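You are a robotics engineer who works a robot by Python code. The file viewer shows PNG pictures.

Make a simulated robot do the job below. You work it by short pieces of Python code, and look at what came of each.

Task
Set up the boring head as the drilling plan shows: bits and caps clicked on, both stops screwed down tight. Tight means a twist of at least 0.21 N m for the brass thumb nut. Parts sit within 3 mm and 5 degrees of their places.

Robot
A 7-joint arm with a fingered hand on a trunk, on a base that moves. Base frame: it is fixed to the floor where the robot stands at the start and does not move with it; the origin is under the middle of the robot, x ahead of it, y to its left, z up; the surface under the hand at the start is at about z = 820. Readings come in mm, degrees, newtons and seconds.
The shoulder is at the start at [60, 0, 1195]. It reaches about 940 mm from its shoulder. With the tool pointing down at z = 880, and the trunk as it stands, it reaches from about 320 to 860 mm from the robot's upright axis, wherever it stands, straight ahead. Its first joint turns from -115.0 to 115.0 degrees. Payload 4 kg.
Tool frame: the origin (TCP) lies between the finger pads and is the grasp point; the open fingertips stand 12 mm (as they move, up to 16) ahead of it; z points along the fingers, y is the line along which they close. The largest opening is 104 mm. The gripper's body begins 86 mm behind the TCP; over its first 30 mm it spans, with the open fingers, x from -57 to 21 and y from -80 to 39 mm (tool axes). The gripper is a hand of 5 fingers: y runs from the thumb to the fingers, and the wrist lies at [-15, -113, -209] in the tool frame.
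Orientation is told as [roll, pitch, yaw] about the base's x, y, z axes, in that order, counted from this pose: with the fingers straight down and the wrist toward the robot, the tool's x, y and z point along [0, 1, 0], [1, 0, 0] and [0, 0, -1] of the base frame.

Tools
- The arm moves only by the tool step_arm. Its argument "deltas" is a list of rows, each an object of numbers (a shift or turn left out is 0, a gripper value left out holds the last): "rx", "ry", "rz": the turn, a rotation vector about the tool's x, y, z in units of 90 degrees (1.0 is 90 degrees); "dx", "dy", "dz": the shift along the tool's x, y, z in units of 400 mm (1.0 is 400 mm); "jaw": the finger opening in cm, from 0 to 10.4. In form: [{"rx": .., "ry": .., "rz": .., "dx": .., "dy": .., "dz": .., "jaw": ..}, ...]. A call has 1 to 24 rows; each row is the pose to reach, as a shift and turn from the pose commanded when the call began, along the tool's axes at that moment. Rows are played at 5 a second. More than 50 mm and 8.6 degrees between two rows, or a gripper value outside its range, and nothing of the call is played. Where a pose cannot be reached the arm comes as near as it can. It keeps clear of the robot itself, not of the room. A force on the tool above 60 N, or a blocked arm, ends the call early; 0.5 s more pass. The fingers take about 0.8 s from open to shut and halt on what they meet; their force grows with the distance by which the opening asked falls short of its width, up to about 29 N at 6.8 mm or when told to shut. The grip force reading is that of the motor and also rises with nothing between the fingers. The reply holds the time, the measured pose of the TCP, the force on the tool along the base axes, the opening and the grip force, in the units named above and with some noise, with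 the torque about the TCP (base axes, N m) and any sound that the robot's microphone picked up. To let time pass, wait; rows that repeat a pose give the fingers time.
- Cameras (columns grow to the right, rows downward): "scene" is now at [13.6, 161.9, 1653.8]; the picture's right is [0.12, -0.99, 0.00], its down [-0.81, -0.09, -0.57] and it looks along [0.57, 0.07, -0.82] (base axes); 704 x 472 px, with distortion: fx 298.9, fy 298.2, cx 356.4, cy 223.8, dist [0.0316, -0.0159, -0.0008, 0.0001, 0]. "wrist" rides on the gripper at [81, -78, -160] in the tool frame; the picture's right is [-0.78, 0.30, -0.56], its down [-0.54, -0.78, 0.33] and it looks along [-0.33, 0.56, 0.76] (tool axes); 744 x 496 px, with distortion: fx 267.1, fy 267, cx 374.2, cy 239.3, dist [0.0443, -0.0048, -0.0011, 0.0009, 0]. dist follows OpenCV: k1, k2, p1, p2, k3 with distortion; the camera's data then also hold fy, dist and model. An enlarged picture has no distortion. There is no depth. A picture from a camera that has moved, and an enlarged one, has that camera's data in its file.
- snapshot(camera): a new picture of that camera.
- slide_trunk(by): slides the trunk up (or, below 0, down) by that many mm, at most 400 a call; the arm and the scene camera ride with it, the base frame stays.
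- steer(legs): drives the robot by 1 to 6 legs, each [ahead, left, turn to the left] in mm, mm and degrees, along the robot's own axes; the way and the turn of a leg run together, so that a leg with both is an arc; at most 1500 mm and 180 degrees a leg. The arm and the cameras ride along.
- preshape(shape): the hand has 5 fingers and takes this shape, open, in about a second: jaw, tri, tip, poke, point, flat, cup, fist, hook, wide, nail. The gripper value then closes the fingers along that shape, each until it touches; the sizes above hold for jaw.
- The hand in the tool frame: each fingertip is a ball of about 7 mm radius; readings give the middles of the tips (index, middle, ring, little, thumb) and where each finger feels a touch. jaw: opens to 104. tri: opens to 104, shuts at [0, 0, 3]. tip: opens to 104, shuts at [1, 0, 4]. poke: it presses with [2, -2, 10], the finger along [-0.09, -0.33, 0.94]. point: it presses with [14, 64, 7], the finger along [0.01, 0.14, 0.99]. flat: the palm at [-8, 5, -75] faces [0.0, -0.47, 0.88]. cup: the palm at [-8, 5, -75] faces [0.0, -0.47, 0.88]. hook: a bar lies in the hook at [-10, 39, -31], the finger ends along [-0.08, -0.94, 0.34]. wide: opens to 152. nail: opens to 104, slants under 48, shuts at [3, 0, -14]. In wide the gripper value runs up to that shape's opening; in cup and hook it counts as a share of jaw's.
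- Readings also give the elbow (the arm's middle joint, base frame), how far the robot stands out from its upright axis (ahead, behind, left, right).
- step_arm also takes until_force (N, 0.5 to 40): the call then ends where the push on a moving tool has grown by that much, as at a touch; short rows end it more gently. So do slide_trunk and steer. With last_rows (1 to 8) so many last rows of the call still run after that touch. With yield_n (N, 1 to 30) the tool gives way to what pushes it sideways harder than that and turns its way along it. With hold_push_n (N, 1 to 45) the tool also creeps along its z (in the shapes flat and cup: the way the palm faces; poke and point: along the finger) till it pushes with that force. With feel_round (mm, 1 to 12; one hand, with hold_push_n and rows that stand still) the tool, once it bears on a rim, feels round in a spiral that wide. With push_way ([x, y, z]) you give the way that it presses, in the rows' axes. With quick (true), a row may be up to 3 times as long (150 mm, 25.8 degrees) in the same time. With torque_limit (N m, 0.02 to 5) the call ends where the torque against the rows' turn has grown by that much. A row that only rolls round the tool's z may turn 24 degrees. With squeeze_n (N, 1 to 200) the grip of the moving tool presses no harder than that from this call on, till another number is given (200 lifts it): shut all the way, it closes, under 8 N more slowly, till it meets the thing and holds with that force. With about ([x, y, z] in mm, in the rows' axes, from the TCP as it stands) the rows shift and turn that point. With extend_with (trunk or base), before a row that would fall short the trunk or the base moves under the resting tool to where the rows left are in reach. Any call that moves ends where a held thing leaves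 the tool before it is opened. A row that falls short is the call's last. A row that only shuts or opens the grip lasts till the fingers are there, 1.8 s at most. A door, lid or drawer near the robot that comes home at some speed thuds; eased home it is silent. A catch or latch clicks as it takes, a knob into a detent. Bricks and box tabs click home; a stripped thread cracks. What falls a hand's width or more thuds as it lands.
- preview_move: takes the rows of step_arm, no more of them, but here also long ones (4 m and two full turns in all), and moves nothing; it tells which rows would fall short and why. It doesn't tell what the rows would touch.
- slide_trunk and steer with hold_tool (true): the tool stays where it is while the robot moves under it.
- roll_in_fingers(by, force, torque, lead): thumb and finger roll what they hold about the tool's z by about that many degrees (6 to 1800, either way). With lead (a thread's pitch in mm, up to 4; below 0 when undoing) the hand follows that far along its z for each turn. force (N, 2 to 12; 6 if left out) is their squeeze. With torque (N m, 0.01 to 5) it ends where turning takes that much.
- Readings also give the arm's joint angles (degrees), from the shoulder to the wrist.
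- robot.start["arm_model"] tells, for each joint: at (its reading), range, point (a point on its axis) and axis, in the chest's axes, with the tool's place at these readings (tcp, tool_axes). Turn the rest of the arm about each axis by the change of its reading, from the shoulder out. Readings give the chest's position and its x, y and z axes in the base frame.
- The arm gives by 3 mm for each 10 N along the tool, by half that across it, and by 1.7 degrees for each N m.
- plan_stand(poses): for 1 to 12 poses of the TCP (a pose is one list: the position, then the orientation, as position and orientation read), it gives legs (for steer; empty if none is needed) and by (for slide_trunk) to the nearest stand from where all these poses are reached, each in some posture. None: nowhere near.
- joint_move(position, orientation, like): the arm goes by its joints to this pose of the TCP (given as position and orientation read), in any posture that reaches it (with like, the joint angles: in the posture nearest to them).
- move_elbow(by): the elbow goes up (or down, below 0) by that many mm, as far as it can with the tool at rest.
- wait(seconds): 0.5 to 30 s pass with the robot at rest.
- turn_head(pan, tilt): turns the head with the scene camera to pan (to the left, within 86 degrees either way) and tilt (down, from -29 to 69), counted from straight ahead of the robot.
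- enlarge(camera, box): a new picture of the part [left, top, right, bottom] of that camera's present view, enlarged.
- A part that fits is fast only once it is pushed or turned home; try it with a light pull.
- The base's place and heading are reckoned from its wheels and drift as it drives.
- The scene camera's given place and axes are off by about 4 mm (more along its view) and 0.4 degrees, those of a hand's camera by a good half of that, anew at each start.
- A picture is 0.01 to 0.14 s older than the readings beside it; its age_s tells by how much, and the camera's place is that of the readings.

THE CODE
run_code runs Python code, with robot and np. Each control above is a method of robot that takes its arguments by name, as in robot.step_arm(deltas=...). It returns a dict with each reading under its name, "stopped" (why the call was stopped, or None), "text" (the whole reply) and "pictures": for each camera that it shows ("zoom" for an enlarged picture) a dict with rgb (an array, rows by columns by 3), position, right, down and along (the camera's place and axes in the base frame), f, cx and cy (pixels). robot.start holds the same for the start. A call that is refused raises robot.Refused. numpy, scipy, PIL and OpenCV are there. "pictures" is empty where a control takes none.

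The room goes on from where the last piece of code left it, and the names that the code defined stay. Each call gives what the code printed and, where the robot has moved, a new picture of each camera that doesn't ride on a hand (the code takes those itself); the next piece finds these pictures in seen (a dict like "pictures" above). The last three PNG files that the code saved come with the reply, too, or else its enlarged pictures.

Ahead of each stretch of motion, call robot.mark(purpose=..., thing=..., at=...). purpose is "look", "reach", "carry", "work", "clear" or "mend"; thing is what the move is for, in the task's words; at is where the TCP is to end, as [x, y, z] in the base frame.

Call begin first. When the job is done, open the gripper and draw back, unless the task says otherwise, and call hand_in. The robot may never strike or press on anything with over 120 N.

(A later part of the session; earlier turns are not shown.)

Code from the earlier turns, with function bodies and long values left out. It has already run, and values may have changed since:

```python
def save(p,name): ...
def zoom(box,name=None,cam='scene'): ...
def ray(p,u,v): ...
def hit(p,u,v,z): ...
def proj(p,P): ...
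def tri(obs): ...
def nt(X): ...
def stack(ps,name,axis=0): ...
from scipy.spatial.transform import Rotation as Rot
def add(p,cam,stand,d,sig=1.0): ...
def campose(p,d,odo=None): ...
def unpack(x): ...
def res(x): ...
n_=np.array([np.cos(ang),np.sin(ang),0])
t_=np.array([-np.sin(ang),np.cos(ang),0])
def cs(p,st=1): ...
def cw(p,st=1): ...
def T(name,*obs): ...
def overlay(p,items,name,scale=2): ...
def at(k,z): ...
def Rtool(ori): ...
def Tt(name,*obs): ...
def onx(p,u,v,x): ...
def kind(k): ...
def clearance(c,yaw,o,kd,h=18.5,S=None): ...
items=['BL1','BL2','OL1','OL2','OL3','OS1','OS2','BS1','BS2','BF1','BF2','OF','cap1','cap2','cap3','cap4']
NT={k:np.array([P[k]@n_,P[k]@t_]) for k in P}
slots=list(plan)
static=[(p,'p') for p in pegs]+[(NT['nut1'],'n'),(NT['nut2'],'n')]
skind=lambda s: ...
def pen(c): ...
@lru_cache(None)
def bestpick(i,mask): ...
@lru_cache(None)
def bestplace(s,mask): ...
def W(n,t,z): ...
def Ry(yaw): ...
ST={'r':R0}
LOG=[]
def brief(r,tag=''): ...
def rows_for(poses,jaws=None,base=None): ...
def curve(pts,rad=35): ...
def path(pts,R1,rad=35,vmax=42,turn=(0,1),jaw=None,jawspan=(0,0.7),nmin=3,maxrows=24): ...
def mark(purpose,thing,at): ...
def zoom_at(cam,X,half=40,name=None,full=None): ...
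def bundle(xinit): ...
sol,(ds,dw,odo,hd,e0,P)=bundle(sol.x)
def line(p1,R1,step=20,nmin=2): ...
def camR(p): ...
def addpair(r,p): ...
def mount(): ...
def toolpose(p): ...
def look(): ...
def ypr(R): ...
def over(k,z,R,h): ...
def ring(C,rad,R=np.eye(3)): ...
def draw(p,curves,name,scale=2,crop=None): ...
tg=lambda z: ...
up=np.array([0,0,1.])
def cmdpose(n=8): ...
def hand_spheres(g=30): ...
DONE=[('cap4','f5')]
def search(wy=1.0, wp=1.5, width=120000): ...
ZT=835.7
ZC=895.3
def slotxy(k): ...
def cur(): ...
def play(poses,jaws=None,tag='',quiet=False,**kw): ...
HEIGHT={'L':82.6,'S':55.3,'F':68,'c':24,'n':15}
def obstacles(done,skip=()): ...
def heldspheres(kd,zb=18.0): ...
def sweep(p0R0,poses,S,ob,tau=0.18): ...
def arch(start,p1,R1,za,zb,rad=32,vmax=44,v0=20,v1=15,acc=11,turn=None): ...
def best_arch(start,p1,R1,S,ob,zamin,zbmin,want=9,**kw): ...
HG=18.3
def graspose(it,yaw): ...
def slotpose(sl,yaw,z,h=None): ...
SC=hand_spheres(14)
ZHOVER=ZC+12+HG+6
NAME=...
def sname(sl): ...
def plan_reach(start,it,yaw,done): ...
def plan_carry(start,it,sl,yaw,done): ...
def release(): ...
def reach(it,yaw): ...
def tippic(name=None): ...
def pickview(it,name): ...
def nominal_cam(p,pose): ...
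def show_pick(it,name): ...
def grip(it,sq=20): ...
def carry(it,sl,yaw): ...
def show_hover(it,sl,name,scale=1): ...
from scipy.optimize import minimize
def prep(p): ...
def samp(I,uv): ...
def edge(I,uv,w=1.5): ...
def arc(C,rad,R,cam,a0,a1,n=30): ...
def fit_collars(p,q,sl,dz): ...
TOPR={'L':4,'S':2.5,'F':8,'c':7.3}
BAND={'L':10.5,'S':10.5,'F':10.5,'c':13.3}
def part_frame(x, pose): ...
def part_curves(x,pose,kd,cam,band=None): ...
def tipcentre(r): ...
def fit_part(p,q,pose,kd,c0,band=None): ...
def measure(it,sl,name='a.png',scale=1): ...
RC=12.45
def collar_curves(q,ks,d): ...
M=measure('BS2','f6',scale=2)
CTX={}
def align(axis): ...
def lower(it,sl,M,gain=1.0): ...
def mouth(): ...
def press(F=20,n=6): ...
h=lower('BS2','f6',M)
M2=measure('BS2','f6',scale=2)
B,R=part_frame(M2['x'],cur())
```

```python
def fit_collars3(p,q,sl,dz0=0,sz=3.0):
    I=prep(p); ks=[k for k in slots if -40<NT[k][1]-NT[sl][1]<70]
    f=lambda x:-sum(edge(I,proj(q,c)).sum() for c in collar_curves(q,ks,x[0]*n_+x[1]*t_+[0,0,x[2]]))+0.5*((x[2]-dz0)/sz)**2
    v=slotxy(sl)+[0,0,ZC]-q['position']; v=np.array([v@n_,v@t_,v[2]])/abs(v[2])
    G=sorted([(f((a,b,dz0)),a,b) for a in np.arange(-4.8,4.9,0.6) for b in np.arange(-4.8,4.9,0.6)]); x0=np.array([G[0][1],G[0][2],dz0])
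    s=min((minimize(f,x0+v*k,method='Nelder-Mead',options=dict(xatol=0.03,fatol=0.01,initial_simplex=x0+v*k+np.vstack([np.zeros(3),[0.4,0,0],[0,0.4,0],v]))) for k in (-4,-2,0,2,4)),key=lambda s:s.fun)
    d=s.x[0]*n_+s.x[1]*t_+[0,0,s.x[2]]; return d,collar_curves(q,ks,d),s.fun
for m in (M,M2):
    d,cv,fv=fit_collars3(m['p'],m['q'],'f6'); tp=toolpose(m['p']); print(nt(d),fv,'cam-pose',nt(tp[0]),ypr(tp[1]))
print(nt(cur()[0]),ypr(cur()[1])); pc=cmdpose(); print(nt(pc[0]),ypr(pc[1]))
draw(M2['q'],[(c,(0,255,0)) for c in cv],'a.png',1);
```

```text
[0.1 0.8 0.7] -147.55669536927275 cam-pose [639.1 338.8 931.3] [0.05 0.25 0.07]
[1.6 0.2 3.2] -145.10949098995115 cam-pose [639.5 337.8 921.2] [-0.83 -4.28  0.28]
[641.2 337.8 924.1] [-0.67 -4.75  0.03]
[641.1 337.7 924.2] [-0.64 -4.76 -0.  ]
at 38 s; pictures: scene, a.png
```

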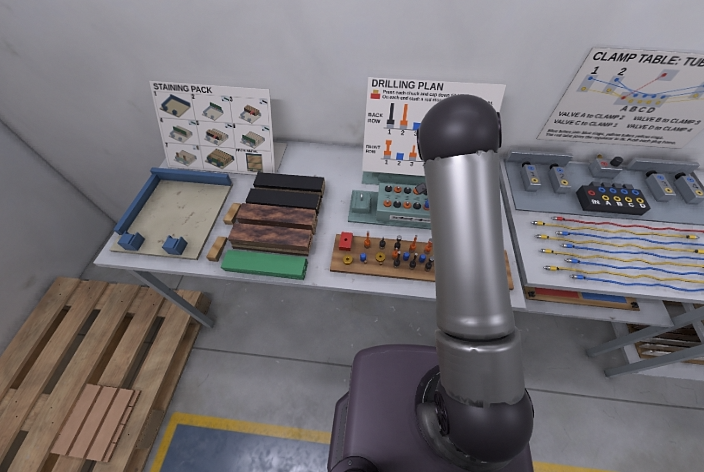

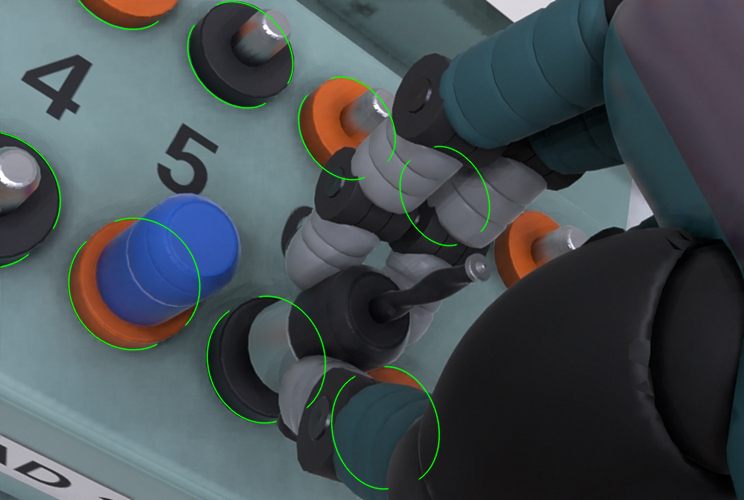

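```python
r=press(20,7); tippic('a.png'); print(nt(cur()[0]))
```

```text
press   t=40.1 [641.  338.9 914.6] -cmd [-0.1  0.9  9.1] rpy [-0.7 -4.9  0.2] F [-4.7  1.4 10.9] gap 12.1 grip 19.6 ['heard: snap'] 
   mouth 0.9 end force [-7.1  1.  18.1]
[641.1 337.9 905.5]
at 40 s; pictures: scene, a.png
```

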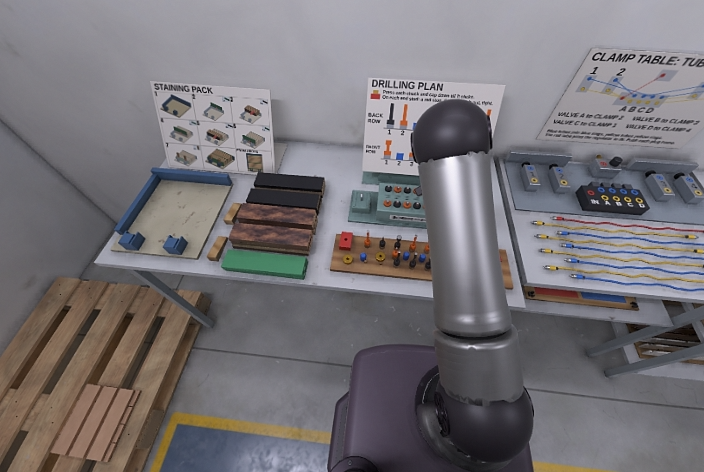

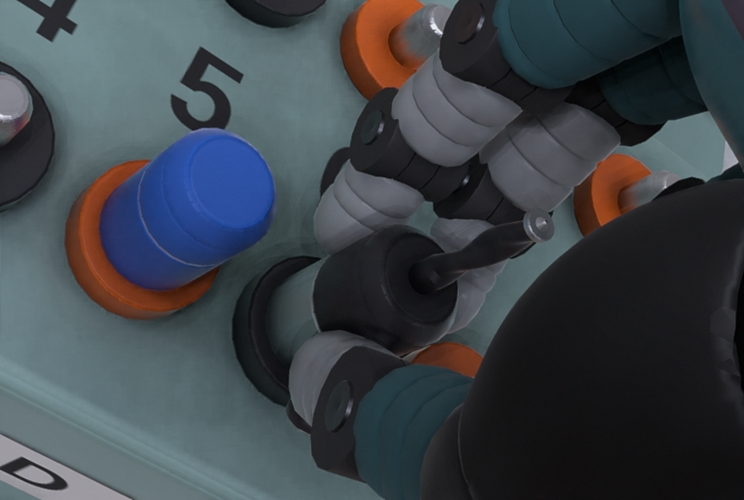

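```python
def pull(dz=None):
    it=CTX['it']; p0,Ra=cur(); r0=ST['r']
    if dz is None: dz=float(np.clip(0.5*r0['force'][2]+4.0,8,16))
    mark('work','check the '+NAME[it[:2]]+' with a light pull',p0+dz*up)
    r=play([(p0+up*dz*f,Ra) for f in (0.45,0.85,1,1,1)],None,'pull'); print('   dz %.1f mouth %.1f'%(dz,mouth()))
    return r['mean force'][2]<-2.5 and mouth()<4.0
def measure(it,sl,name='a.png',scale=1):
    kd=kind(it); box=[295,205,455,335] if kd in 'Sc' else [295,185,500,335]
    p=zoom(box,None,'wrist'); pose=cur(); q=nominal_cam(p,pose); r=ST['r']
    dz=-(r['position'][2]+toolpose(p)[0][2]-2*pose[0][2])/3
    d,cv,fc=fit_collars3(p,q,sl,dz,0.6); c0=tipcentre(r); x,fv=fit_part(p,q,pose,kd,c0)
    B,R=part_frame(x,pose)
    print('   collars off',nt(d),'(%.1f, %.0f)'%(dz,fc),'tips centre',c0,'part',x,'score %.1f'%fv,'bottom-pin',nt(B-slotxy(sl)-d))
    im=draw(q,[(c,(0,255,0)) for c in cv]+[(c,(255,255,0)) for c in part_curves(x,pose,kd,q['position'])],name,scale)
    return dict(p=p,q=q,d=d,x=x,im=im)
ok=pull(); print(ok)
if ok:
    DONE.append(('BS2','f6')); release(); r=reach('OL1',30); 
    p=zoom([295,185,500,335],None,'wrist'); draw(nominal_cam(p,cur()),[(ring(at('OL1',ZT),9.5),(0,255,0)),(ring(at('OL1',ZT+82.6),4),(0,255,255))],'a.png',1)
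```

```text
pull    t=41.2 [641.3 338.1 917.1] -cmd [ 0.2  0.2 -1.4] rpy [-0.8 -4.4  0.1] F [-3.1  1.6 -4.5] gap 10.4 grip 20.1  
   dz 13.1 mouth 3.4
True
open    t=43.5 [641.4 337.7 917.5] -cmd [ 0.3 -0.2 -1. ] rpy [-0.8 -4.5  0.2] F [-0.5  0.2 -0.7] gap 27.7 grip 0.1  
reach OL1 15 (11.4, 'cap1') (np.float64(967.5999999999999), np.float64(937.3000000000001))
reach   t=46.9 [504.5 550.2 854.1] -cmd [-1.9 -0.1  0.1] rpy [-0.1  0.1 29.9] F [ 0.   0.2 -0.3] gap 27.6 grip 0.0
at 47 s; pictures: scene, a.png
```

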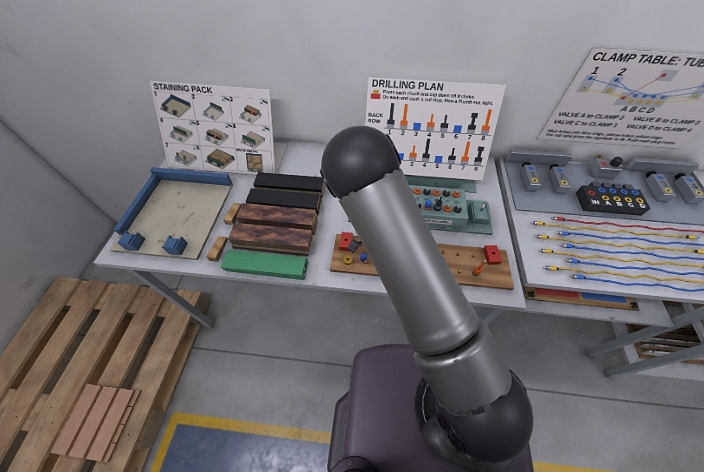

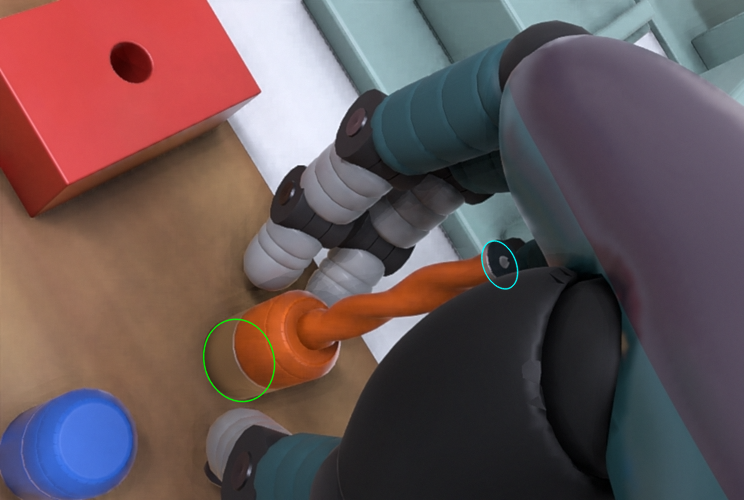

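```python
p=zoom([412,183,472,223]); q=cs(p); cv=[]
for s,kd in (('f5','c'),('f6','S')): cv+=[(ring(at(s,ZC+HEIGHT[kd]),TOPR[kd]),(0,255,255)),(arc(at(s,ZC),9.5,np.eye(3),q['position'],-90,90),(255,255,0))]
cv+=[(ring(at(s,907.9),3.3),(0,255,255)) for s in ('f7','f8','b7','b6')]
draw(q,cv,'b.png',1)
r=grip('OL1')
if 10<r['finger_gap']<20 and r['grip_force']>10:
    carry('OL1','f7',0); M=measure('OL1','f7',scale=2)
```

```text
grip    t=48.1 [504.5 550.4 854.2] -cmd [-1.8  0.   0.2] rpy [-0.1  0.1 29.9] F [0.5 0.3 0.2] gap 12.3 grip 13.8  
   tips [[8.3, 11.2, 4.1], [-8.6, 10.2, 4.0], [0.1, -14.2, 2.0]] ['touch: [[6.9, 9.4, 3.0], [-5.6, 6.7, 3.8], -, -, [0.6, -8.4, 2.3]]']
carry OL1 f7 14 (11.9, 'BS1') [899, 972]
carry   t=51.5 [637.6 306.9 930.6] -cmd [-0.5  0.1 -1. ] rpy [0.1 0.1 0.2] F [ 0.7 -0.3 -0.8] gap 10.6 grip 20.2  
   tips [[8.9, 13.0, 3.8], [-8.8, 10.5, 2.7], [-0.3, -13.0, 2.4]]
   collars off [1.  0.2 1.4] (0.8, -159) tips centre [1.53 1.25] part [ 0.94  1.57  1.31  1.98 -0.05] score -57.6 bottom-pin [ -2.3   0.1 912. ]
at 51 s; pictures: scene, b.png, a.png
```

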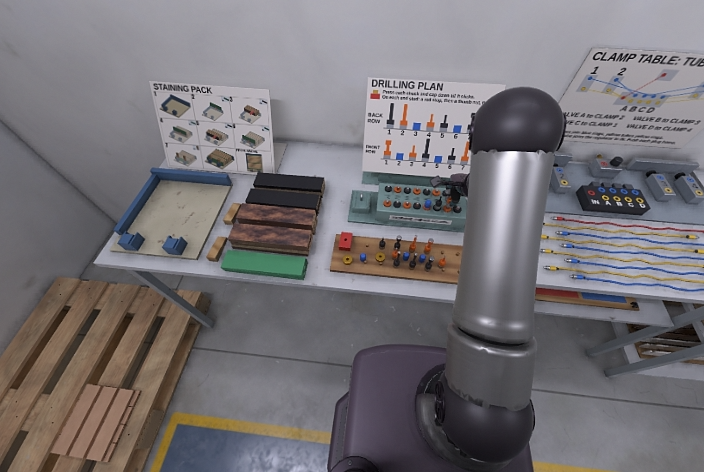

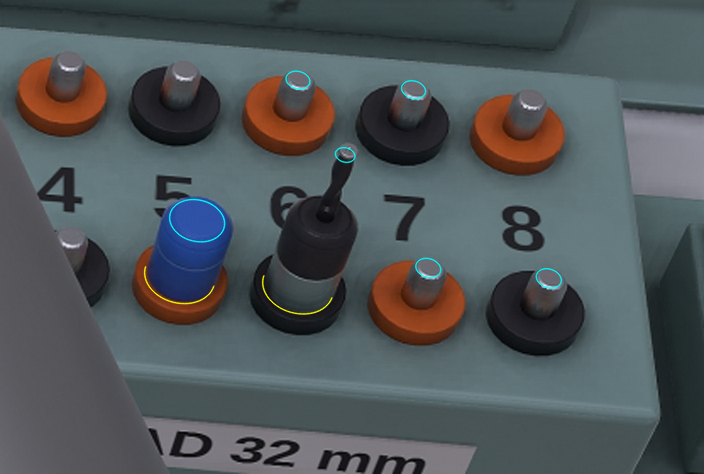

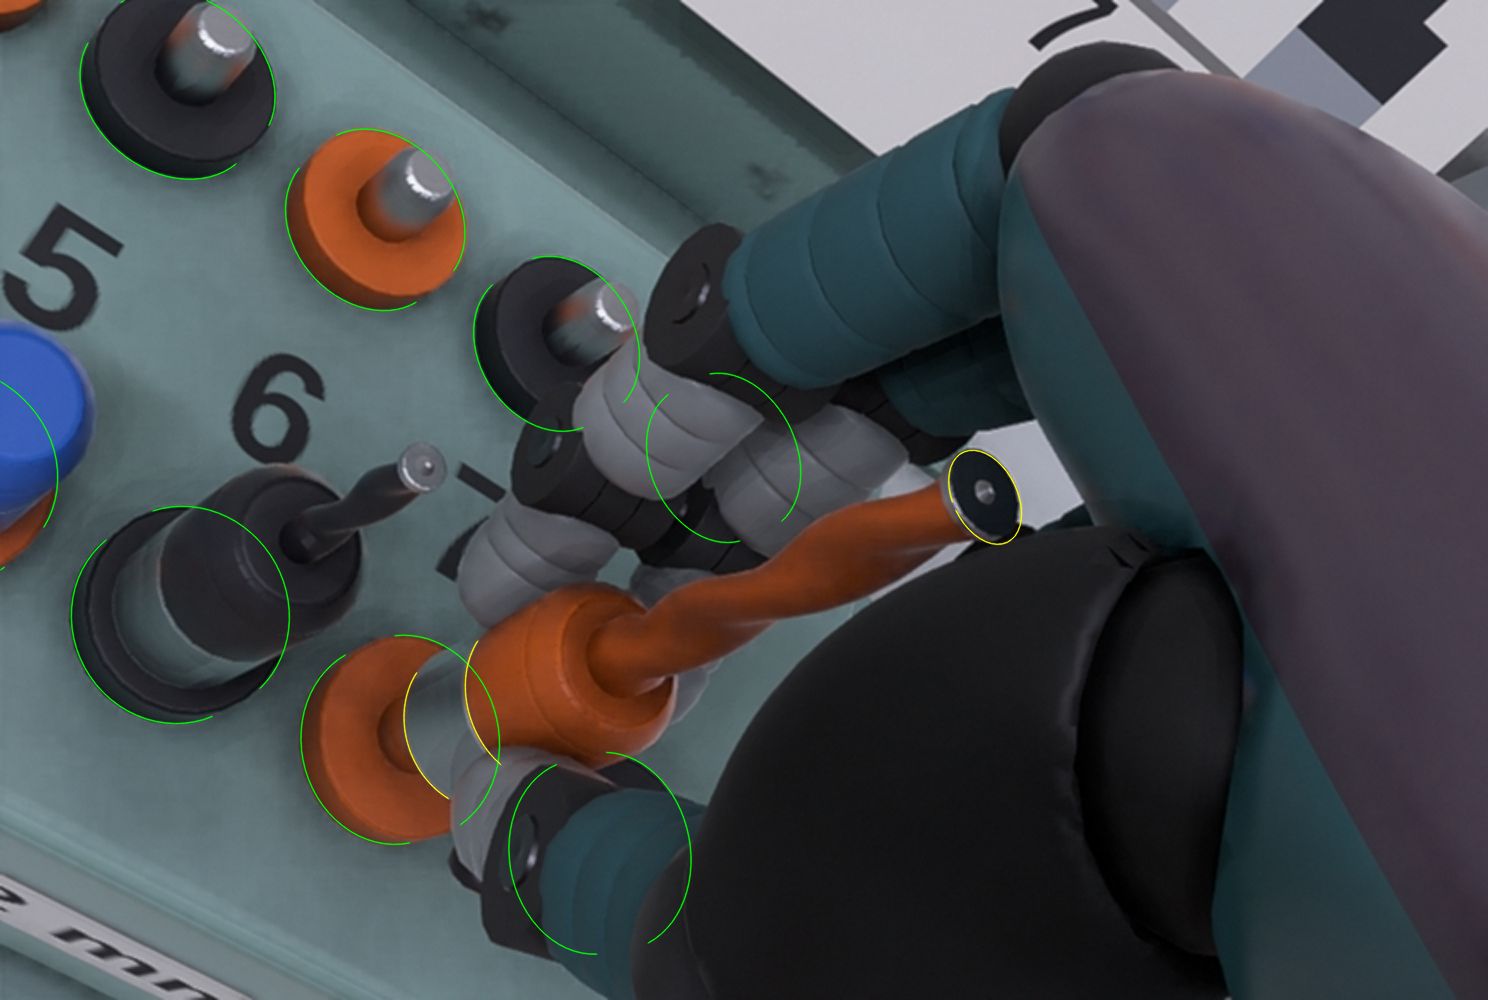

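```python
def seat(it,sl,M):
    h=lower(it,sl,M)
    if not (1<h<10.3): print('NOT ENTERED?'); return False
    r=press(20,7)
    if 'snap' not in r['text'] and 'snap' not in LOG[-2][1]['text']: print('NO SNAP'); return False
    if not pull(): print('PULL?'); return False
    DONE.append((it,sl)); return True
def plan_carry(start,it,sl,yaw,done):
    c=tipcentre(ST['r']); e,R=slotpose(sl,yaw,ZHOVER,np.array([c[0]*0.7,c[1]-0.4,0])); e=e+0.7*n_+0.3*t_; S=np.concatenate([SC,heldspheres(kind(it))])
    ob=[o for o in obstacles(done,skip=(it,sl)) if not(o[3]=='p' and np.hypot(*(o[1]-P[it][:2]))<20)]
    return best_arch(start,e,R,S,ob,ZT+HG+45,ZHOVER+10,want=12)
def look_pick(it,name):
    kd=kind(it); p=zoom([295,185,500,335],None,'wrist'); draw(nominal_cam(p,cur()),[(ring(at(it,ZT),9.5),(0,255,0)),(ring(at(it,ZT+HEIGHT[kd]),TOPR[kd]),(0,255,255))],name,1)
def fetch(it,y,sl,y2):
    release(); r=reach(it,y); look_pick(it,'b.png')
    if r['stopped'] or np.linalg.norm(r['force'])>3.5 or np.linalg.norm(np.array(r['position'])-cur()[0])>4: print('CHECK REACH'); return None
    r=grip(it)
    if not(9<r['finger_gap']<20 and r['grip_force']>9): print('CHECK GRIP'); return None
    r=carry(it,sl,y2)
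    if r['stopped']: return None
    return measure(it,sl,scale=1)
if seat('OL1','f7',M): M=fetch('cap1',0,'f2',0)
```

```text
lower   t=53.6 [639.7 306.3 921.2] -cmd [-0.1  0.1 -1.6] rpy [ 1.4 -1.6  0. ] F [-0.4 -1.  -4. ] gap 9.8 grip 20.3 ["stopped in row 8: the force on the tool changed by as much as was asked; the commanded pose now lies on the row's line, as far along as the tool got"] 
   mouth above collar 7.7
press   t=55.4 [639.  306.8 914.3] -cmd [-0.5  0.9 10.2] rpy [ 1.5 -2.3  0. ] F [-3.8  0.1 11.2] gap 10.8 grip 20.5 ['heard: snap'] 
   mouth 0.8 end force [-4.9 -0.5 19.2]
pull    t=56.4 [638.5 304.9 913.4] -cmd [-1.1 -1.  -4.3] rpy [ 1.4 -1.6  0. ] F [-0.8 -0.1 -7.4] gap 10.5 grip 20.4  
   dz 13.6 mouth -0.1
open    t=58.6 [641.  306.8 914.1] -cmd [ 1.4  0.9 -3.6] rpy [ 1.4 -1.7  0.1] F [-0.2 -0.2 -0.9] gap 29.0 grip 0.0  
reach cap1 16 (3.5, 'p') (np.float64(994.9), np.float64(878.7))
reach   t=62.3 [457.8 559.8 853.2] -cmd [-0.2  0.1 -0.8] rpy [0.  0.  0.2] F [-0.1 -0.4  0.7] gap 28.9 grip 0.1  
grip    t=63.5 [457.8 559.8 853.3] -cmd [-0.2  0.1 -0.7] rpy [0.  0.  0.2] F [ 0.4  0.3 -0. ] gap 10.3 grip 20.1  
   tips [[7.5, 11.8, 4.6], [-9.0, 11.5, 3.1], [0.1, -13.7, 3.1]] ['touch: [[5.9, 8.1, 3.8], [-6.2, 7.7, 3.8], -, -, [0.3, -9.0, 3.4]]']
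carry cap1 f2 11 (19.3, 'f1') [899, 942]
carry   t=66.2 [641.3 468.5 931.3] -cmd [ 0.3  0.7 -0.3] rpy [0.  0.  0.2] F [-0.4 -0.7 -0.5] gap 9.1 grip 13.9  
   tips [[9.6, 10.5, 4.2], [-9.3, 10.6, 3.4], [-1.3, -13.4, 3.0]]
   collars off [-0.6  0.   2.1] (0.6, -137) tips centre [0.1  0.69] part [ 0.36  0.31 -3.07  3.18  0.19] score -46.6 bottom-pin [  0.6   1.8 911.1]
at 66 s; pictures: scene, b.png, a.png
```

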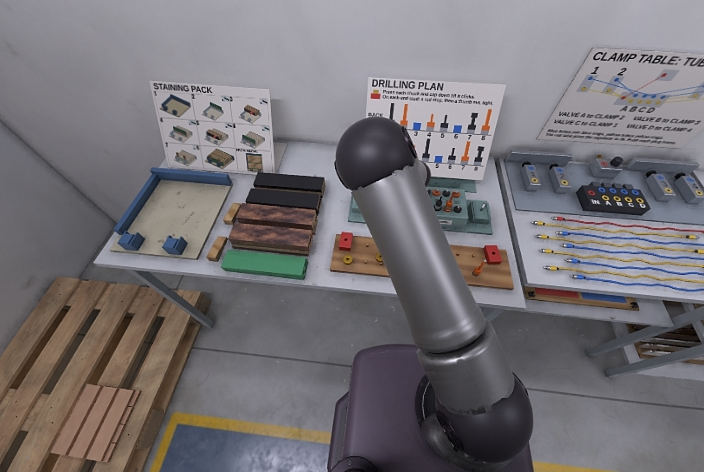

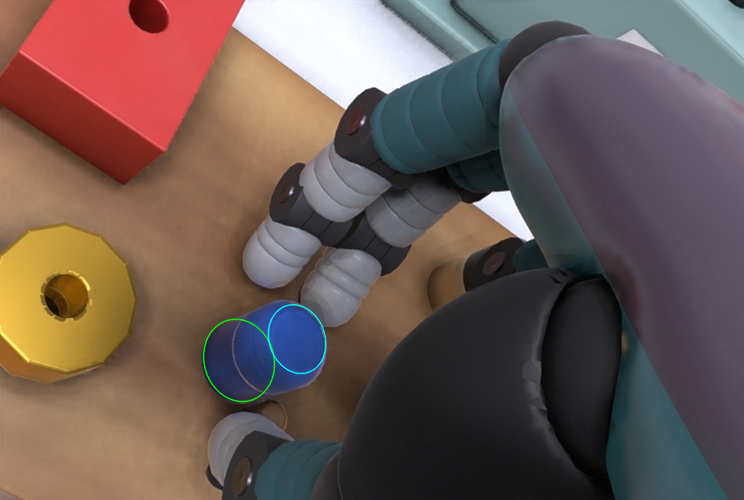

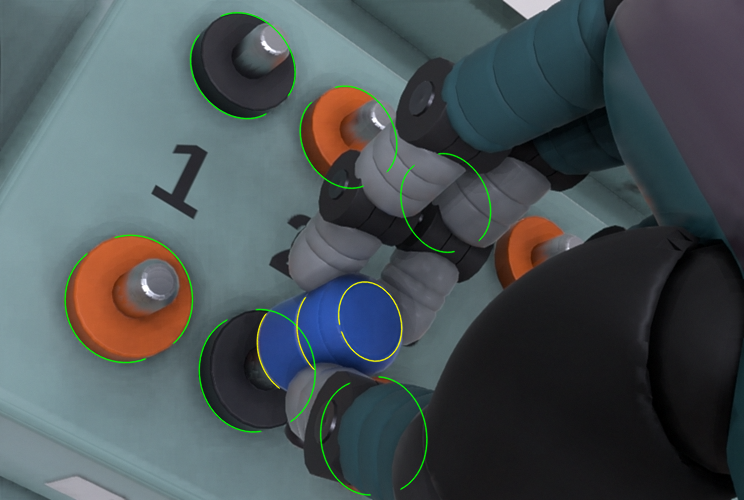

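```python
p=zoom([335,262,395,315],None,'wrist'); q=nominal_cam(p,cur())
a=draw(q,[(c,(255,255,0)) for c in part_curves(M['x'],cur(),'c',q['position'])],None,1)
b=draw(q,[(c,(255,255,0)) for c in part_curves([0.6,0.3,0,0,0],cur(),'c',q['position'])],None,1)
stack([a[:,100:650],b[:,100:650]],'a.png',1)
```

```text
at 66 s; pictures: a.png
```

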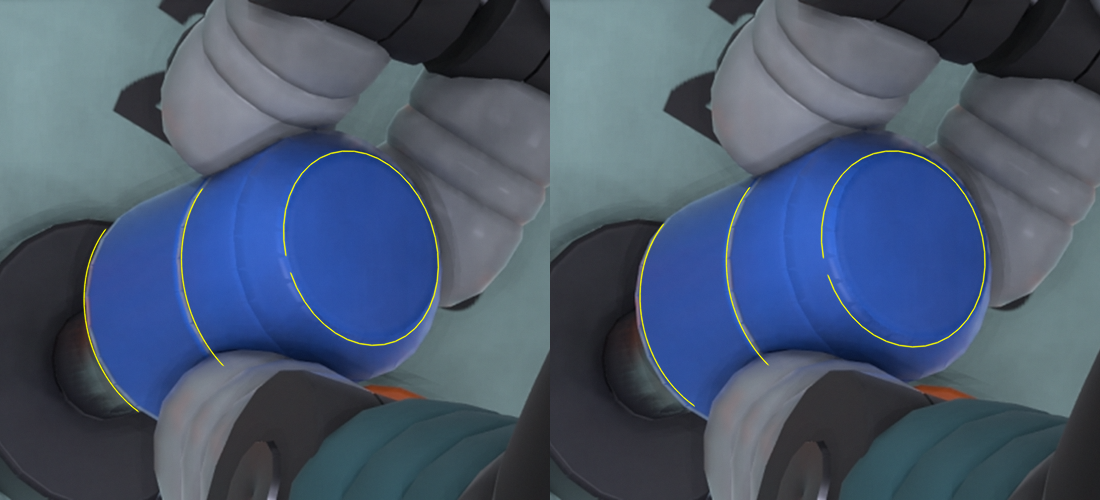

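```python
HEIGHT['c']=24.6; TOPR['c']=6.8
def fit_part(p,q,pose,kd,c0,band=None):
    I=prep(p); st=1.0 if kd=='c' else 5
    def f(x): return -sum(edge(I,proj(q,c)).sum() for c in part_curves(x,pose,kd,q['position'],band))+0.5*np.sum((x[:2]-c0)**2)/0.8**2+0.5*x[4]**2/0.7**2+0.5*np.sum(x[2:4]**2)/st**2
    G=sorted([(f(np.array([c0[0]+u,c0[1]+v,a,b,0])),c0[0]+u,c0[1]+v,a,b) for u in(-.6,0,.6) for v in (-.6,0,.6) for a in np.arange(-6,6.1,0.75) for b in np.arange(-6,9.1,0.75)])
    best=min((minimize(f,list(g[1:])+[0],method='Nelder-Mead',options=dict(xatol=0.03,fatol=0.01,initial_simplex=np.array(list(g[1:])+[0])+np.vstack([np.zeros(5),np.eye(5)*0.4]))) for g in G[:8]),key=lambda s:s.fun)
    return best.x,best.fun
M=measure('cap1','f2')
if np.abs(M['x'][2:4]).max()<2.5 and seat('cap1','f2',M): M=fetch('OS2',-20,'f3',0)
```

```text
collars off [-0.6  0.   2.1] (0.6, -134) tips centre [0.1  0.69] part [ 0.94 -0.14 -1.1   0.81 -0.36] score -39.9 bottom-pin [  0.8   1.9 911.6]
lower   t=68.8 [640.4 467.1 915. ] -cmd [ 0.4  1.  -0.5] rpy [-1.1 -0.8  0.1] F [-1.8  2.7 -0.8] gap 8.4 grip 19.7 ['heard: snap', "stopped in row 10: the force on the tool changed by as much as was asked; the commanded pose now lies on the row's line, as far along as the tool got"] 
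   mouth above collar 1.7
press   t=70.5 [640.9 463.9 908.7] -cmd [ 1.5 -2.5  7.8] rpy [-1.1 -1.1 -0.3] F [-2.2  0.2 12.9] gap 8.9 grip 20.6  
   mouth -4.6 end force [-2.4 -2.2 14.4]
pull    t=71.6 [639.2 464.1 909.7] -cmd [-0.3 -2.3 -2.4] rpy [-1.3 -0.7 -0.1] F [-0.1 -3.1 -5.5] gap 7.5 grip 20.1  
   dz 11.2 mouth -3.6
open    t=73.8 [639.5 463.9 909.9] -cmd [ 0.  -2.4 -2.2] rpy [-1.3 -0.7  0. ] F [-0.4 -0.3 -0.8] gap 28.8 grip 0.1  
reach OS2 13 (4.6, 'p') (np.float64(936.9), np.float64(910.0))
reach   t=77.0 [461.9 323.4 853.3] -cmd [ 0.5 -0.2 -0.7] rpy [ -0.1   0.1 -20. ] F [ 0.8 -0.2 -0.5] gap 28.8 grip 0.0  
grip    t=78.5 [462.  323.2 853.8] -cmd [ 0.5 -0.4 -0.2] rpy [ -0.1   0.1 -20. ] F [ 0.1 -0.1  0.1] gap 12.7 grip 15.6  
   tips [[8.1, 13.4, 3.9], [-9.3, 11.0, 2.3], [0.6, -12.8, 2.0]] ['touch: [[5.9, 8.3, 3.5], [-6.0, 8.2, 3.0], -, -, [0.8, -8.2, 2.4]]']
carry OS2 f3 12 (9.0, 'BF2') [909, 942]
carry   t=81.5 [640.5 432.4 931. ] -cmd [ 0.4 -2.4 -0.6] rpy [ 0.   0.  -0.2] F [ 0.2 -0.1 -0.9] gap 12.5 grip 19.9  
   tips [[8.1, 13.4, 3.9], [-9.7, 11.5, 2.3], [-1.0, -11.8, 2.1]]
   collars off [0.1 0.4 0.6] (0.3, -169) tips centre [0.29 2.25] part [ 0.13  1.72 -0.03  4.1   0.16] score -52.7 bottom-pin [  0.1  -0.5 912.6]
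at 82 s; pictures: scene, b.png, a.png
```

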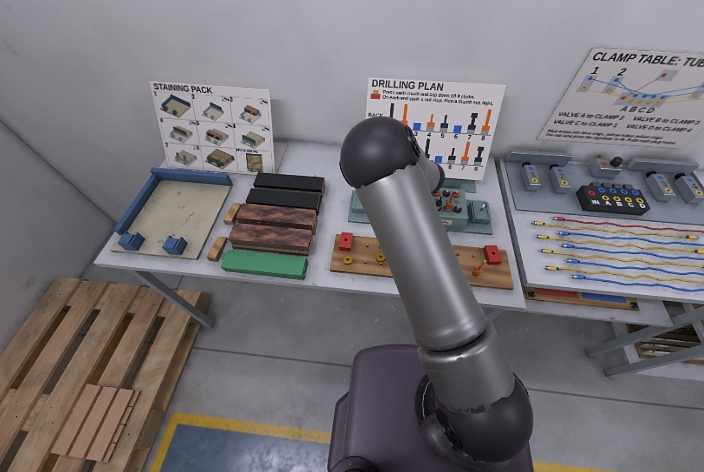

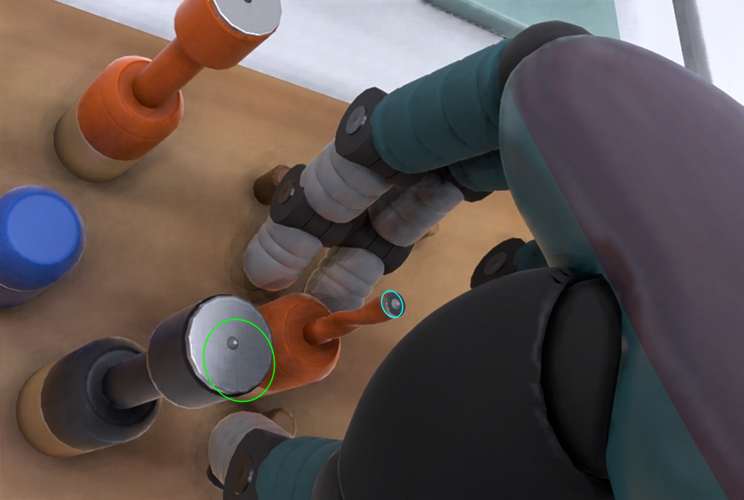

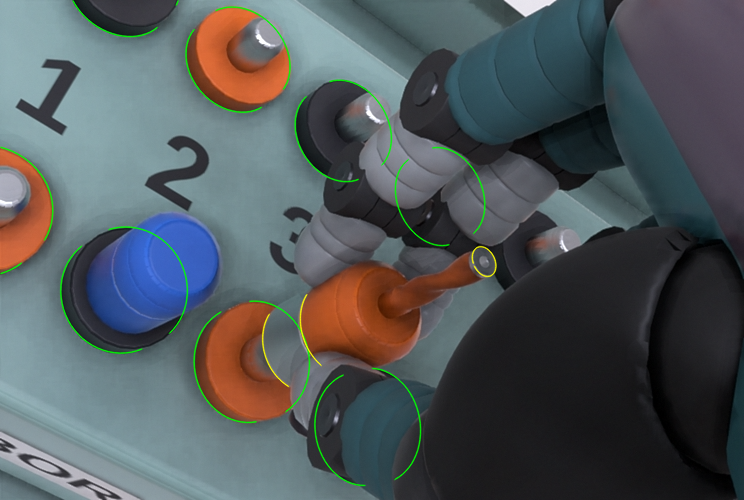

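```python
def seat(it,sl,M):
    h=lower(it,sl,M); early='snap' in ST['r']['text']
    if not early and not (-1<h<10.3): print('NOT ENTERED?'); return False
    r=press(10,4) if early else press(20,7)
    if 'snap' not in r['text'] and not early: print('NO SNAP'); return False
    if not pull(): print('PULL?'); return False
    DONE.append((it,sl)); return True
if seat('OS2','f3',M): M=fetch('BF2',-40,'f8',0)
```

```text
lower   t=83.5 [637.4 435.2 923.1] -cmd [-1.4  0.1 -0.9] rpy [-0.1 -4.  -0.1] F [-1.9 -0.2 -4.4] gap 12.4 grip 20.3 ["stopped in row 8: the force on the tool changed by as much as was asked; the commanded pose now lies on the row's line, as far along as the tool got"] 
   mouth above collar 9.5
press   t=85.5 [638.  435.8 914.1] -cmd [-1.1  0.6  9.1] rpy [ 0.2 -4.6 -0.3] F [-4.3 -0.  11.6] gap 13.1 grip 20.6 ['heard: snap'] 
   mouth 0.5 end force [-6.8 -0.1 17.8]
pull    t=86.6 [638.8 435.6 916.3] -cmd [-0.2  0.5 -1.6] rpy [ 0. -4.  0.] F [-2.7 -0.3 -4.6] gap 12.0 grip 20.1  
   dz 12.9 mouth 2.7
open    t=88.8 [639.  435.5 916.6] -cmd [-0.1  0.3 -1.3] rpy [-0.2 -4.1 -0.2] F [-0.5 -0.  -0.7] gap 26.3 grip 0.2  
reach BF2 14 (8.5, 'cap3') (np.float64(967.5999999999999), np.float64(922.7))
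reach   t=92.2 [446. 366. 854.] -cmd [-0.2  0.9  0. ] rpy [ -0.1  -0.1 -40.1] F [-0.9 -0.1 -0.5] gap 26.3 grip 0.0  
grip    t=93.7 [446.  366.1 853.8] -cmd [-0.3  1.  -0.2] rpy [ -0.2  -0.1 -40.1] F [ 0.2 -0.2 -0. ] gap 11.3 grip 19.9  
   tips [[9.0, 13.3, 3.6], [-9.7, 12.8, 3.1], [0.0, -12.0, 3.7]] ['touch: [[6.0, 9.6, 4.0], [-6.0, 10.1, 3.3], -, -, [0.0, -6.5, 3.1]]']
carry BF2 f8 14 (6.8, 'cap3') [899, 992]
carry   t=97.0 [638.6 276.2 930.9] -cmd [-0.4  0.8 -0.7] rpy [ 0.2  0.  -0.1] F [-0.7 -0.9 -1. ] gap 9.7 grip 19.7  
   tips [[9.0, 13.3, 3.6], [-9.7, 12.8, 3.1], [0.0, -12.0, 3.7]]
   collars off [ 0.6 -0.4  0.7] (0.5, -147) tips centre [-0.07  2.56] part [-0.05  2.42  0.81  1.02  0.69] score -52.4 bottom-pin [  0.1   0.4 911.9]
at 97 s; pictures: scene, b.png, a.png
```

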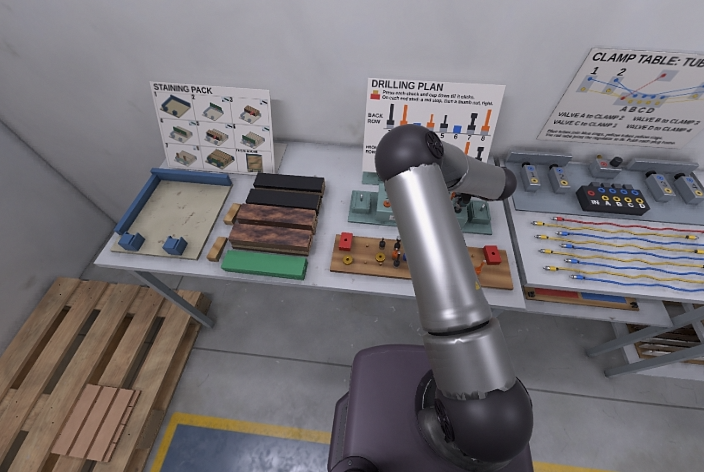

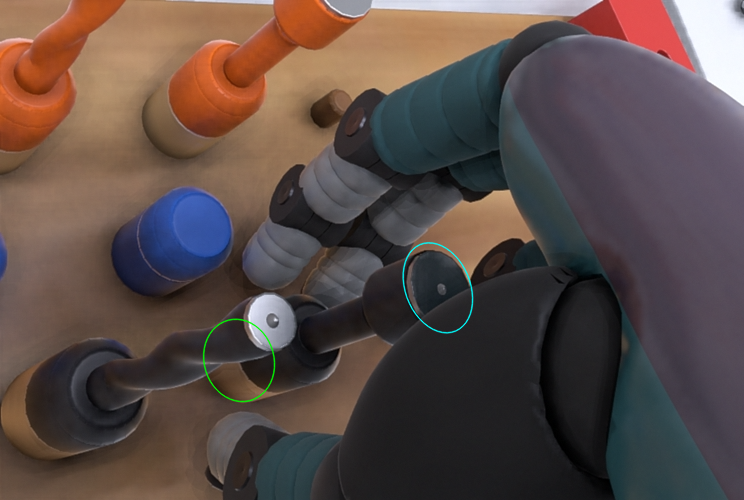

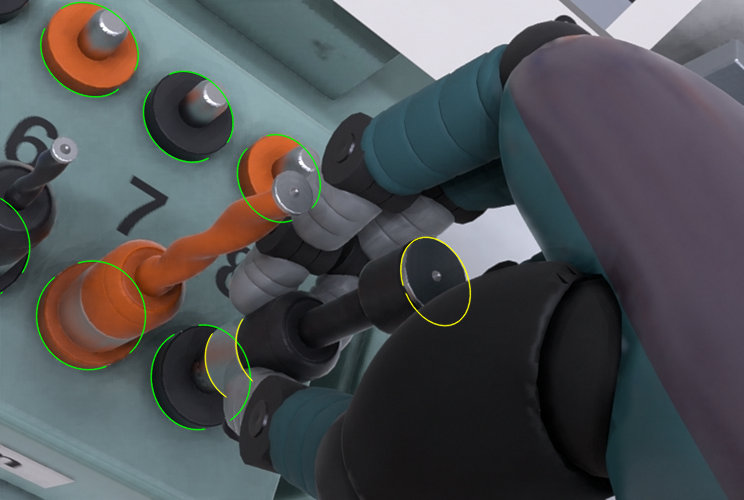

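```python
if seat('BF2','f8',M): M=fetch('OF',30,'f1',0)
print(ST['r']['joint angles'],nt(np.array(ST['r']['elbow'])))
```

```text
lower   t=99.2 [638.  275.2 921.7] -cmd [-0.1  0.4 -1.7] rpy [ 0.8 -0.8 -0.1] F [ 0.2  1.1 -5.3] gap 9.5 grip 20.3 ["stopped in row 8: the force on the tool changed by as much as was asked; the commanded pose now lies on the row's line, as far along as the tool got"] 
   mouth above collar 7.5
press   t=100.9 [638.2 276.3 914.3] -cmd [0.  0.7 9. ] rpy [ 0.8 -1.3 -0.1] F [-3.6  1.6 10.9] gap 10.1 grip 20.0 ['heard: snap'] 
   mouth 0.1 end force [-5.3  2.2 17.3]
pull    t=102.0 [638.4 275.9 915.2] -cmd [ 0.2  0.4 -2.8] rpy [ 0.8 -0.9  0. ] F [-1.8  1.6 -3.5] gap 9.6 grip 20.0  
   dz 12.7 mouth 1.0
open    t=104.2 [638.7 275.8 915.2] -cmd [ 0.6  0.3 -2.8] rpy [ 0.8 -0.9  0. ] F [-0.6  0.3 -0.7] gap 27.4 grip 0.0  
reach OF 14 (11.6, 'cap3') (np.float64(1000.3), np.float64(922.7))
reach   t=107.5 [506.  363.2 853.3] -cmd [-0.4  0.4 -0.7] rpy [-0.1  0.  29.9] F [ 0.3 -0.5 -0.1] gap 27.4 grip 0.0  
grip    t=108.8 [506.  363.4 853.1] -cmd [-0.4  0.6 -0.9] rpy [-0.1  0.  29.9] F [0.6 0.4 0.1] gap 10.6 grip 14.0  
   tips [[8.6, 11.6, 4.1], [-7.9, 11.0, 4.0], [0.0, -14.4, 3.2]] ['touch: [[7.7, 8.3, 4.2], [-5.7, 7.8, 4.5], -, -, [0.1, -8.6, 3.0]]']
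carry OF f1 11 (10.3, 'cap3') [899, 952]
carry   t=111.7 [642.3 499.1 931.6] -cmd [0.8 0.3 0. ] rpy [0.  0.1 0.2] F [ 0.1 -1.  -1.8] gap 8.1 grip 20.3  
   tips [[10.7, 11.8, 4.5], [-9.4, 10.6, 2.2], [0.0, -13.0, 2.4]]
   collars off [-0.2 -0.8  0.6] (0.4, -74) tips centre [1.23 1.46] part [0.87 1.33 1.   2.19 0.69] score -47.6 bottom-pin [  2.    1.1 912. ]
[-42.3, 58.3, -40.4, 94.1, 96.6, 16.7, -62.9] [ 285.8  573.4 1380.1]
at 112 s; pictures: scene, b.png, a.png
```

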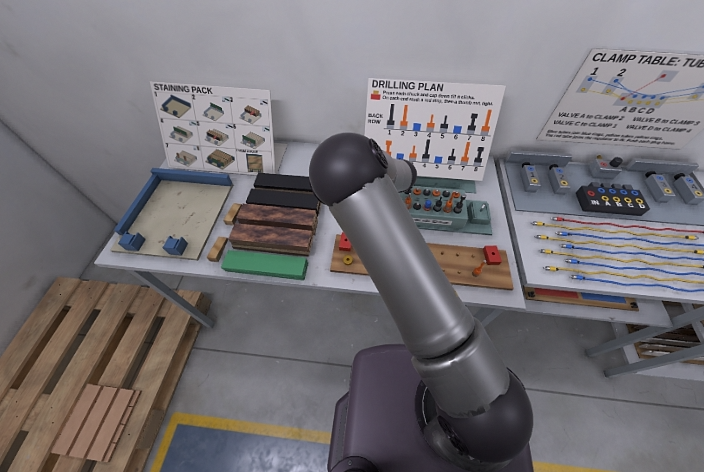

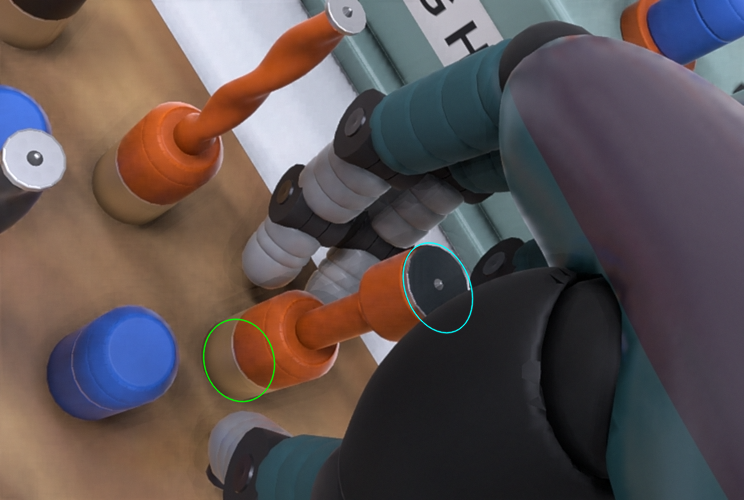

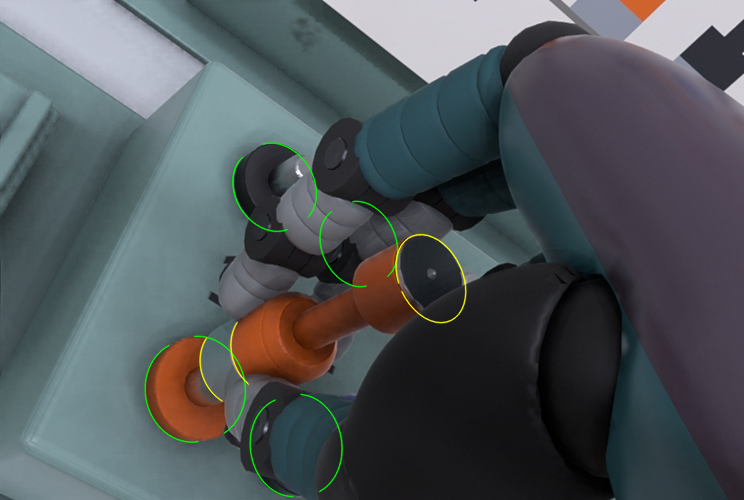

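```python
ok=seat('OF','f1',M); print(ok)
yaws=np.arange(-90,91,5); HS=hand_spheres(27); HS[:,1]-=1
NT={k:np.array([P[k]@n_,P[k]@t_]) for k in P}
CP=np.array([[[clearance(NT[i],y,NT[j],kind(j)) if i!=j else 99 for j in items] for y in yaws] for i in items])
CS=np.array([[min(clearance(NT[i],y,o,kd)+(4 if kd=='p' else 1 if kd=='st' else 0) for o,kd in static) for y in yaws] for i in items])
CQ=np.array([[[clearance(NT[i],y,NT[j],skind(j)) if i!=j else 99 for j in slots] for y in yaws] for i in slots])
CQe=np.array([[[clearance(NT[i],y,NT[j],'pin') if i!=j else 99 for j in slots] for y in yaws] for i in slots])+4
c,seq=search(wy=0.6); print(c)
for s in seq: print(s)
```

```text
lower   t=113.5 [638.8 498.9 928.1] -cmd [-0.6  1.7  0.8] rpy [ 0.8 -2.1 -0.3] F [-1.2 -0.1  2.1] gap 8.6 grip 19.6 ["stopped in row 7: the force on the tool changed by as much as was asked; the commanded pose now lies on the row's line, as far along as the tool got"] 
   mouth above collar 13.9
NOT ENTERED?
False
681.4611291219758
('OF', 25, 8.8, 'f1', 0, 13.3)
('cap3', 0, 3.9, 'b6', 0, 11.1)
('BL2', -35, 8.6, 'b1', -15, 11.5)
('OL2', 20, 8.4, 'b2', 0, 12.0)
('BF1', -55, 5.2, 'b7', -10, 11.3)
('OL3', 0, 22.7, 'b8', -15, 11.5)
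('cap2', 10, 8.9, 'b3', 0, 11.1)
('BL1', -70, 8.3, 'f4', 0, 13.3)
('OS1', 0, 14.9, 'b4', -10, 11.3)
('BS1', 45, 9.1, 'b5', 5, 9.9)
at 114 s; pictures: scene
```

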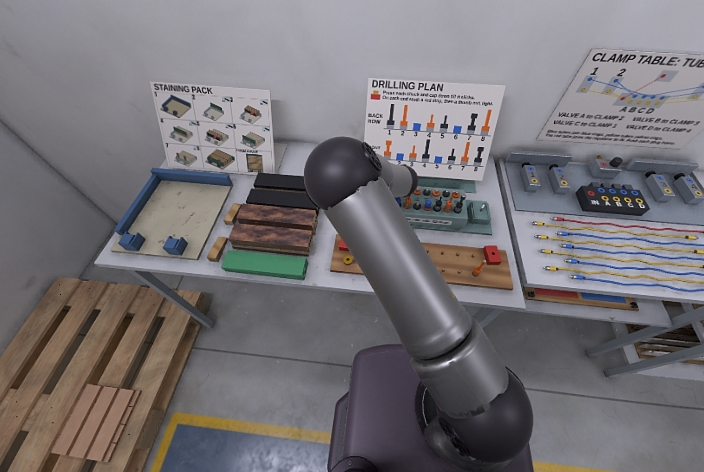

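```python
M1=M; M=measure('OF','f1',scale=2); print(nt(toolpose(M['p'])[0]),nt(cur()[0])); B,R=part_frame(M['x'],cur()); print('axis',nt(R[:,2]*57.3))
```

```text
collars off [0.  0.3 0.7] (0.0, -70) tips centre [0.16 1.17] part [0.21 1.26 1.18 2.59 0.44] score -46.6 bottom-pin [  0.2  -2.1 908. ]
[639.3 497.7 926.5] [639.4 497.2 927.3]
axis [ 0.4  0.2 57.3]
at 114 s; pictures: a.png
```

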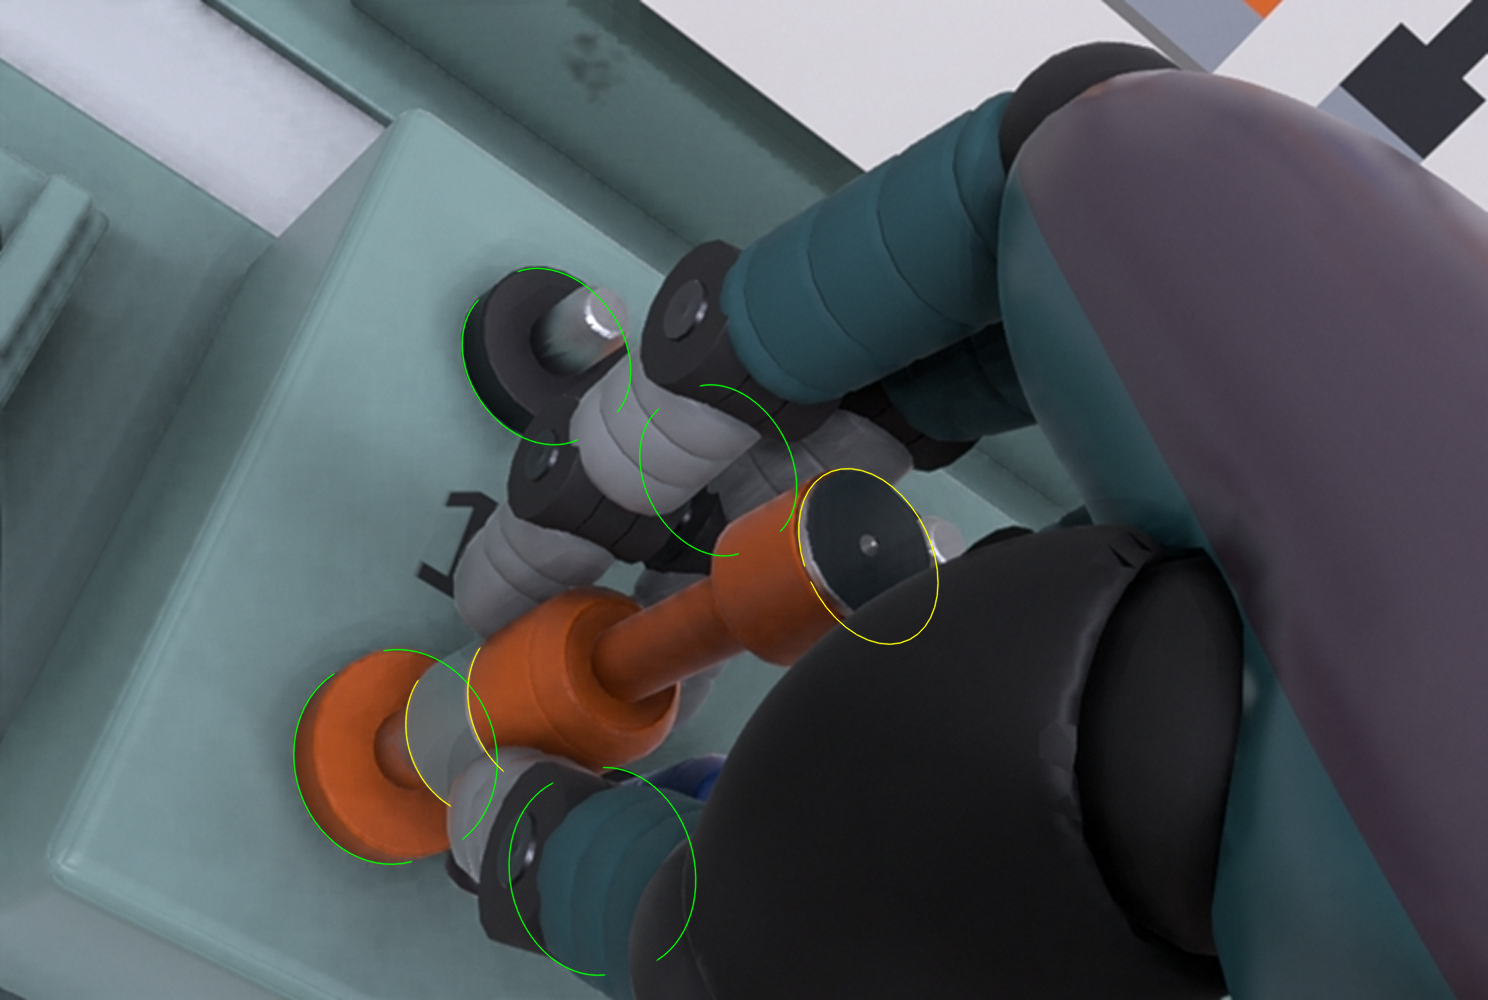

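```python
def relower(it,sl,M,gain=0.85):
    pt,Rt=cur(); B,R=part_frame(M['x'],(pt,Rt)); CTX['b']=Rt.T@(B-pt)
    d=(slotxy(sl)+M['d']-B)*[1,1,0]*gain
    mark('mend',NAME[it[:2]]+' onto '+sname(sl),pt+d-13*up)
    poses=[(pt+d*f+z*up,Rt) for f,z in [(0.6,0.8),(1,0.6),(1,-1),(1,-3.5),(1,-6.5),(1,-9.5),(1,-12.5),(1,-15.5)]]
    r=play(poses,None,'relower',until_force=6); h=mouth(); print('   mouth above collar %.1f'%h); return h
def seat(it,sl,M,fn=None):
    h=(fn or lower)(it,sl,M); early='snap' in ST['r']['text']
    if not early and not (-1<h<10.3): print('NOT ENTERED?'); return False
    r=press(10,4) if early else press(20,7)
    if 'snap' not in r['text'] and not early: print('NO SNAP'); return False
    if not pull(): print('PULL?'); return False
    DONE.append((it,sl)); return True
ok=seat('OF','f1',M,relower); print(ok); tippic('a.png');
```

```text
relower t=115.6 [638.9 499.8 919.5] -cmd [-0.3  1.  -1.3] rpy [ 0.8 -2.1 -0.3] F [-0.8  0.5 -0.3] gap 8.5 grip 20.0 ["stopped in row 8: the force on the tool changed by as much as was asked; the commanded pose now lies on the row's line, as far along as the tool got"] 
   mouth above collar 5.5
press   t=117.5 [638.7 499.5 914.3] -cmd [-1.   0.9  9.8] rpy [ 1.  -2.6 -0.3] F [-3.6  1.5 12.3] gap 8.8 grip 19.7 ['heard: snap'] 
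   mouth 0.3 end force [-3.3  1.  17.7]
pull    t=118.5 [639.4 498.5 916. ] -cmd [-0.2 -0.  -1.3] rpy [ 0.8 -2.  -0.1] F [-1.6  1.3 -4.3] gap 8.6 grip 19.8  
   dz 12.8 mouth 2.0
True
at 119 s; pictures: scene, a.png
```

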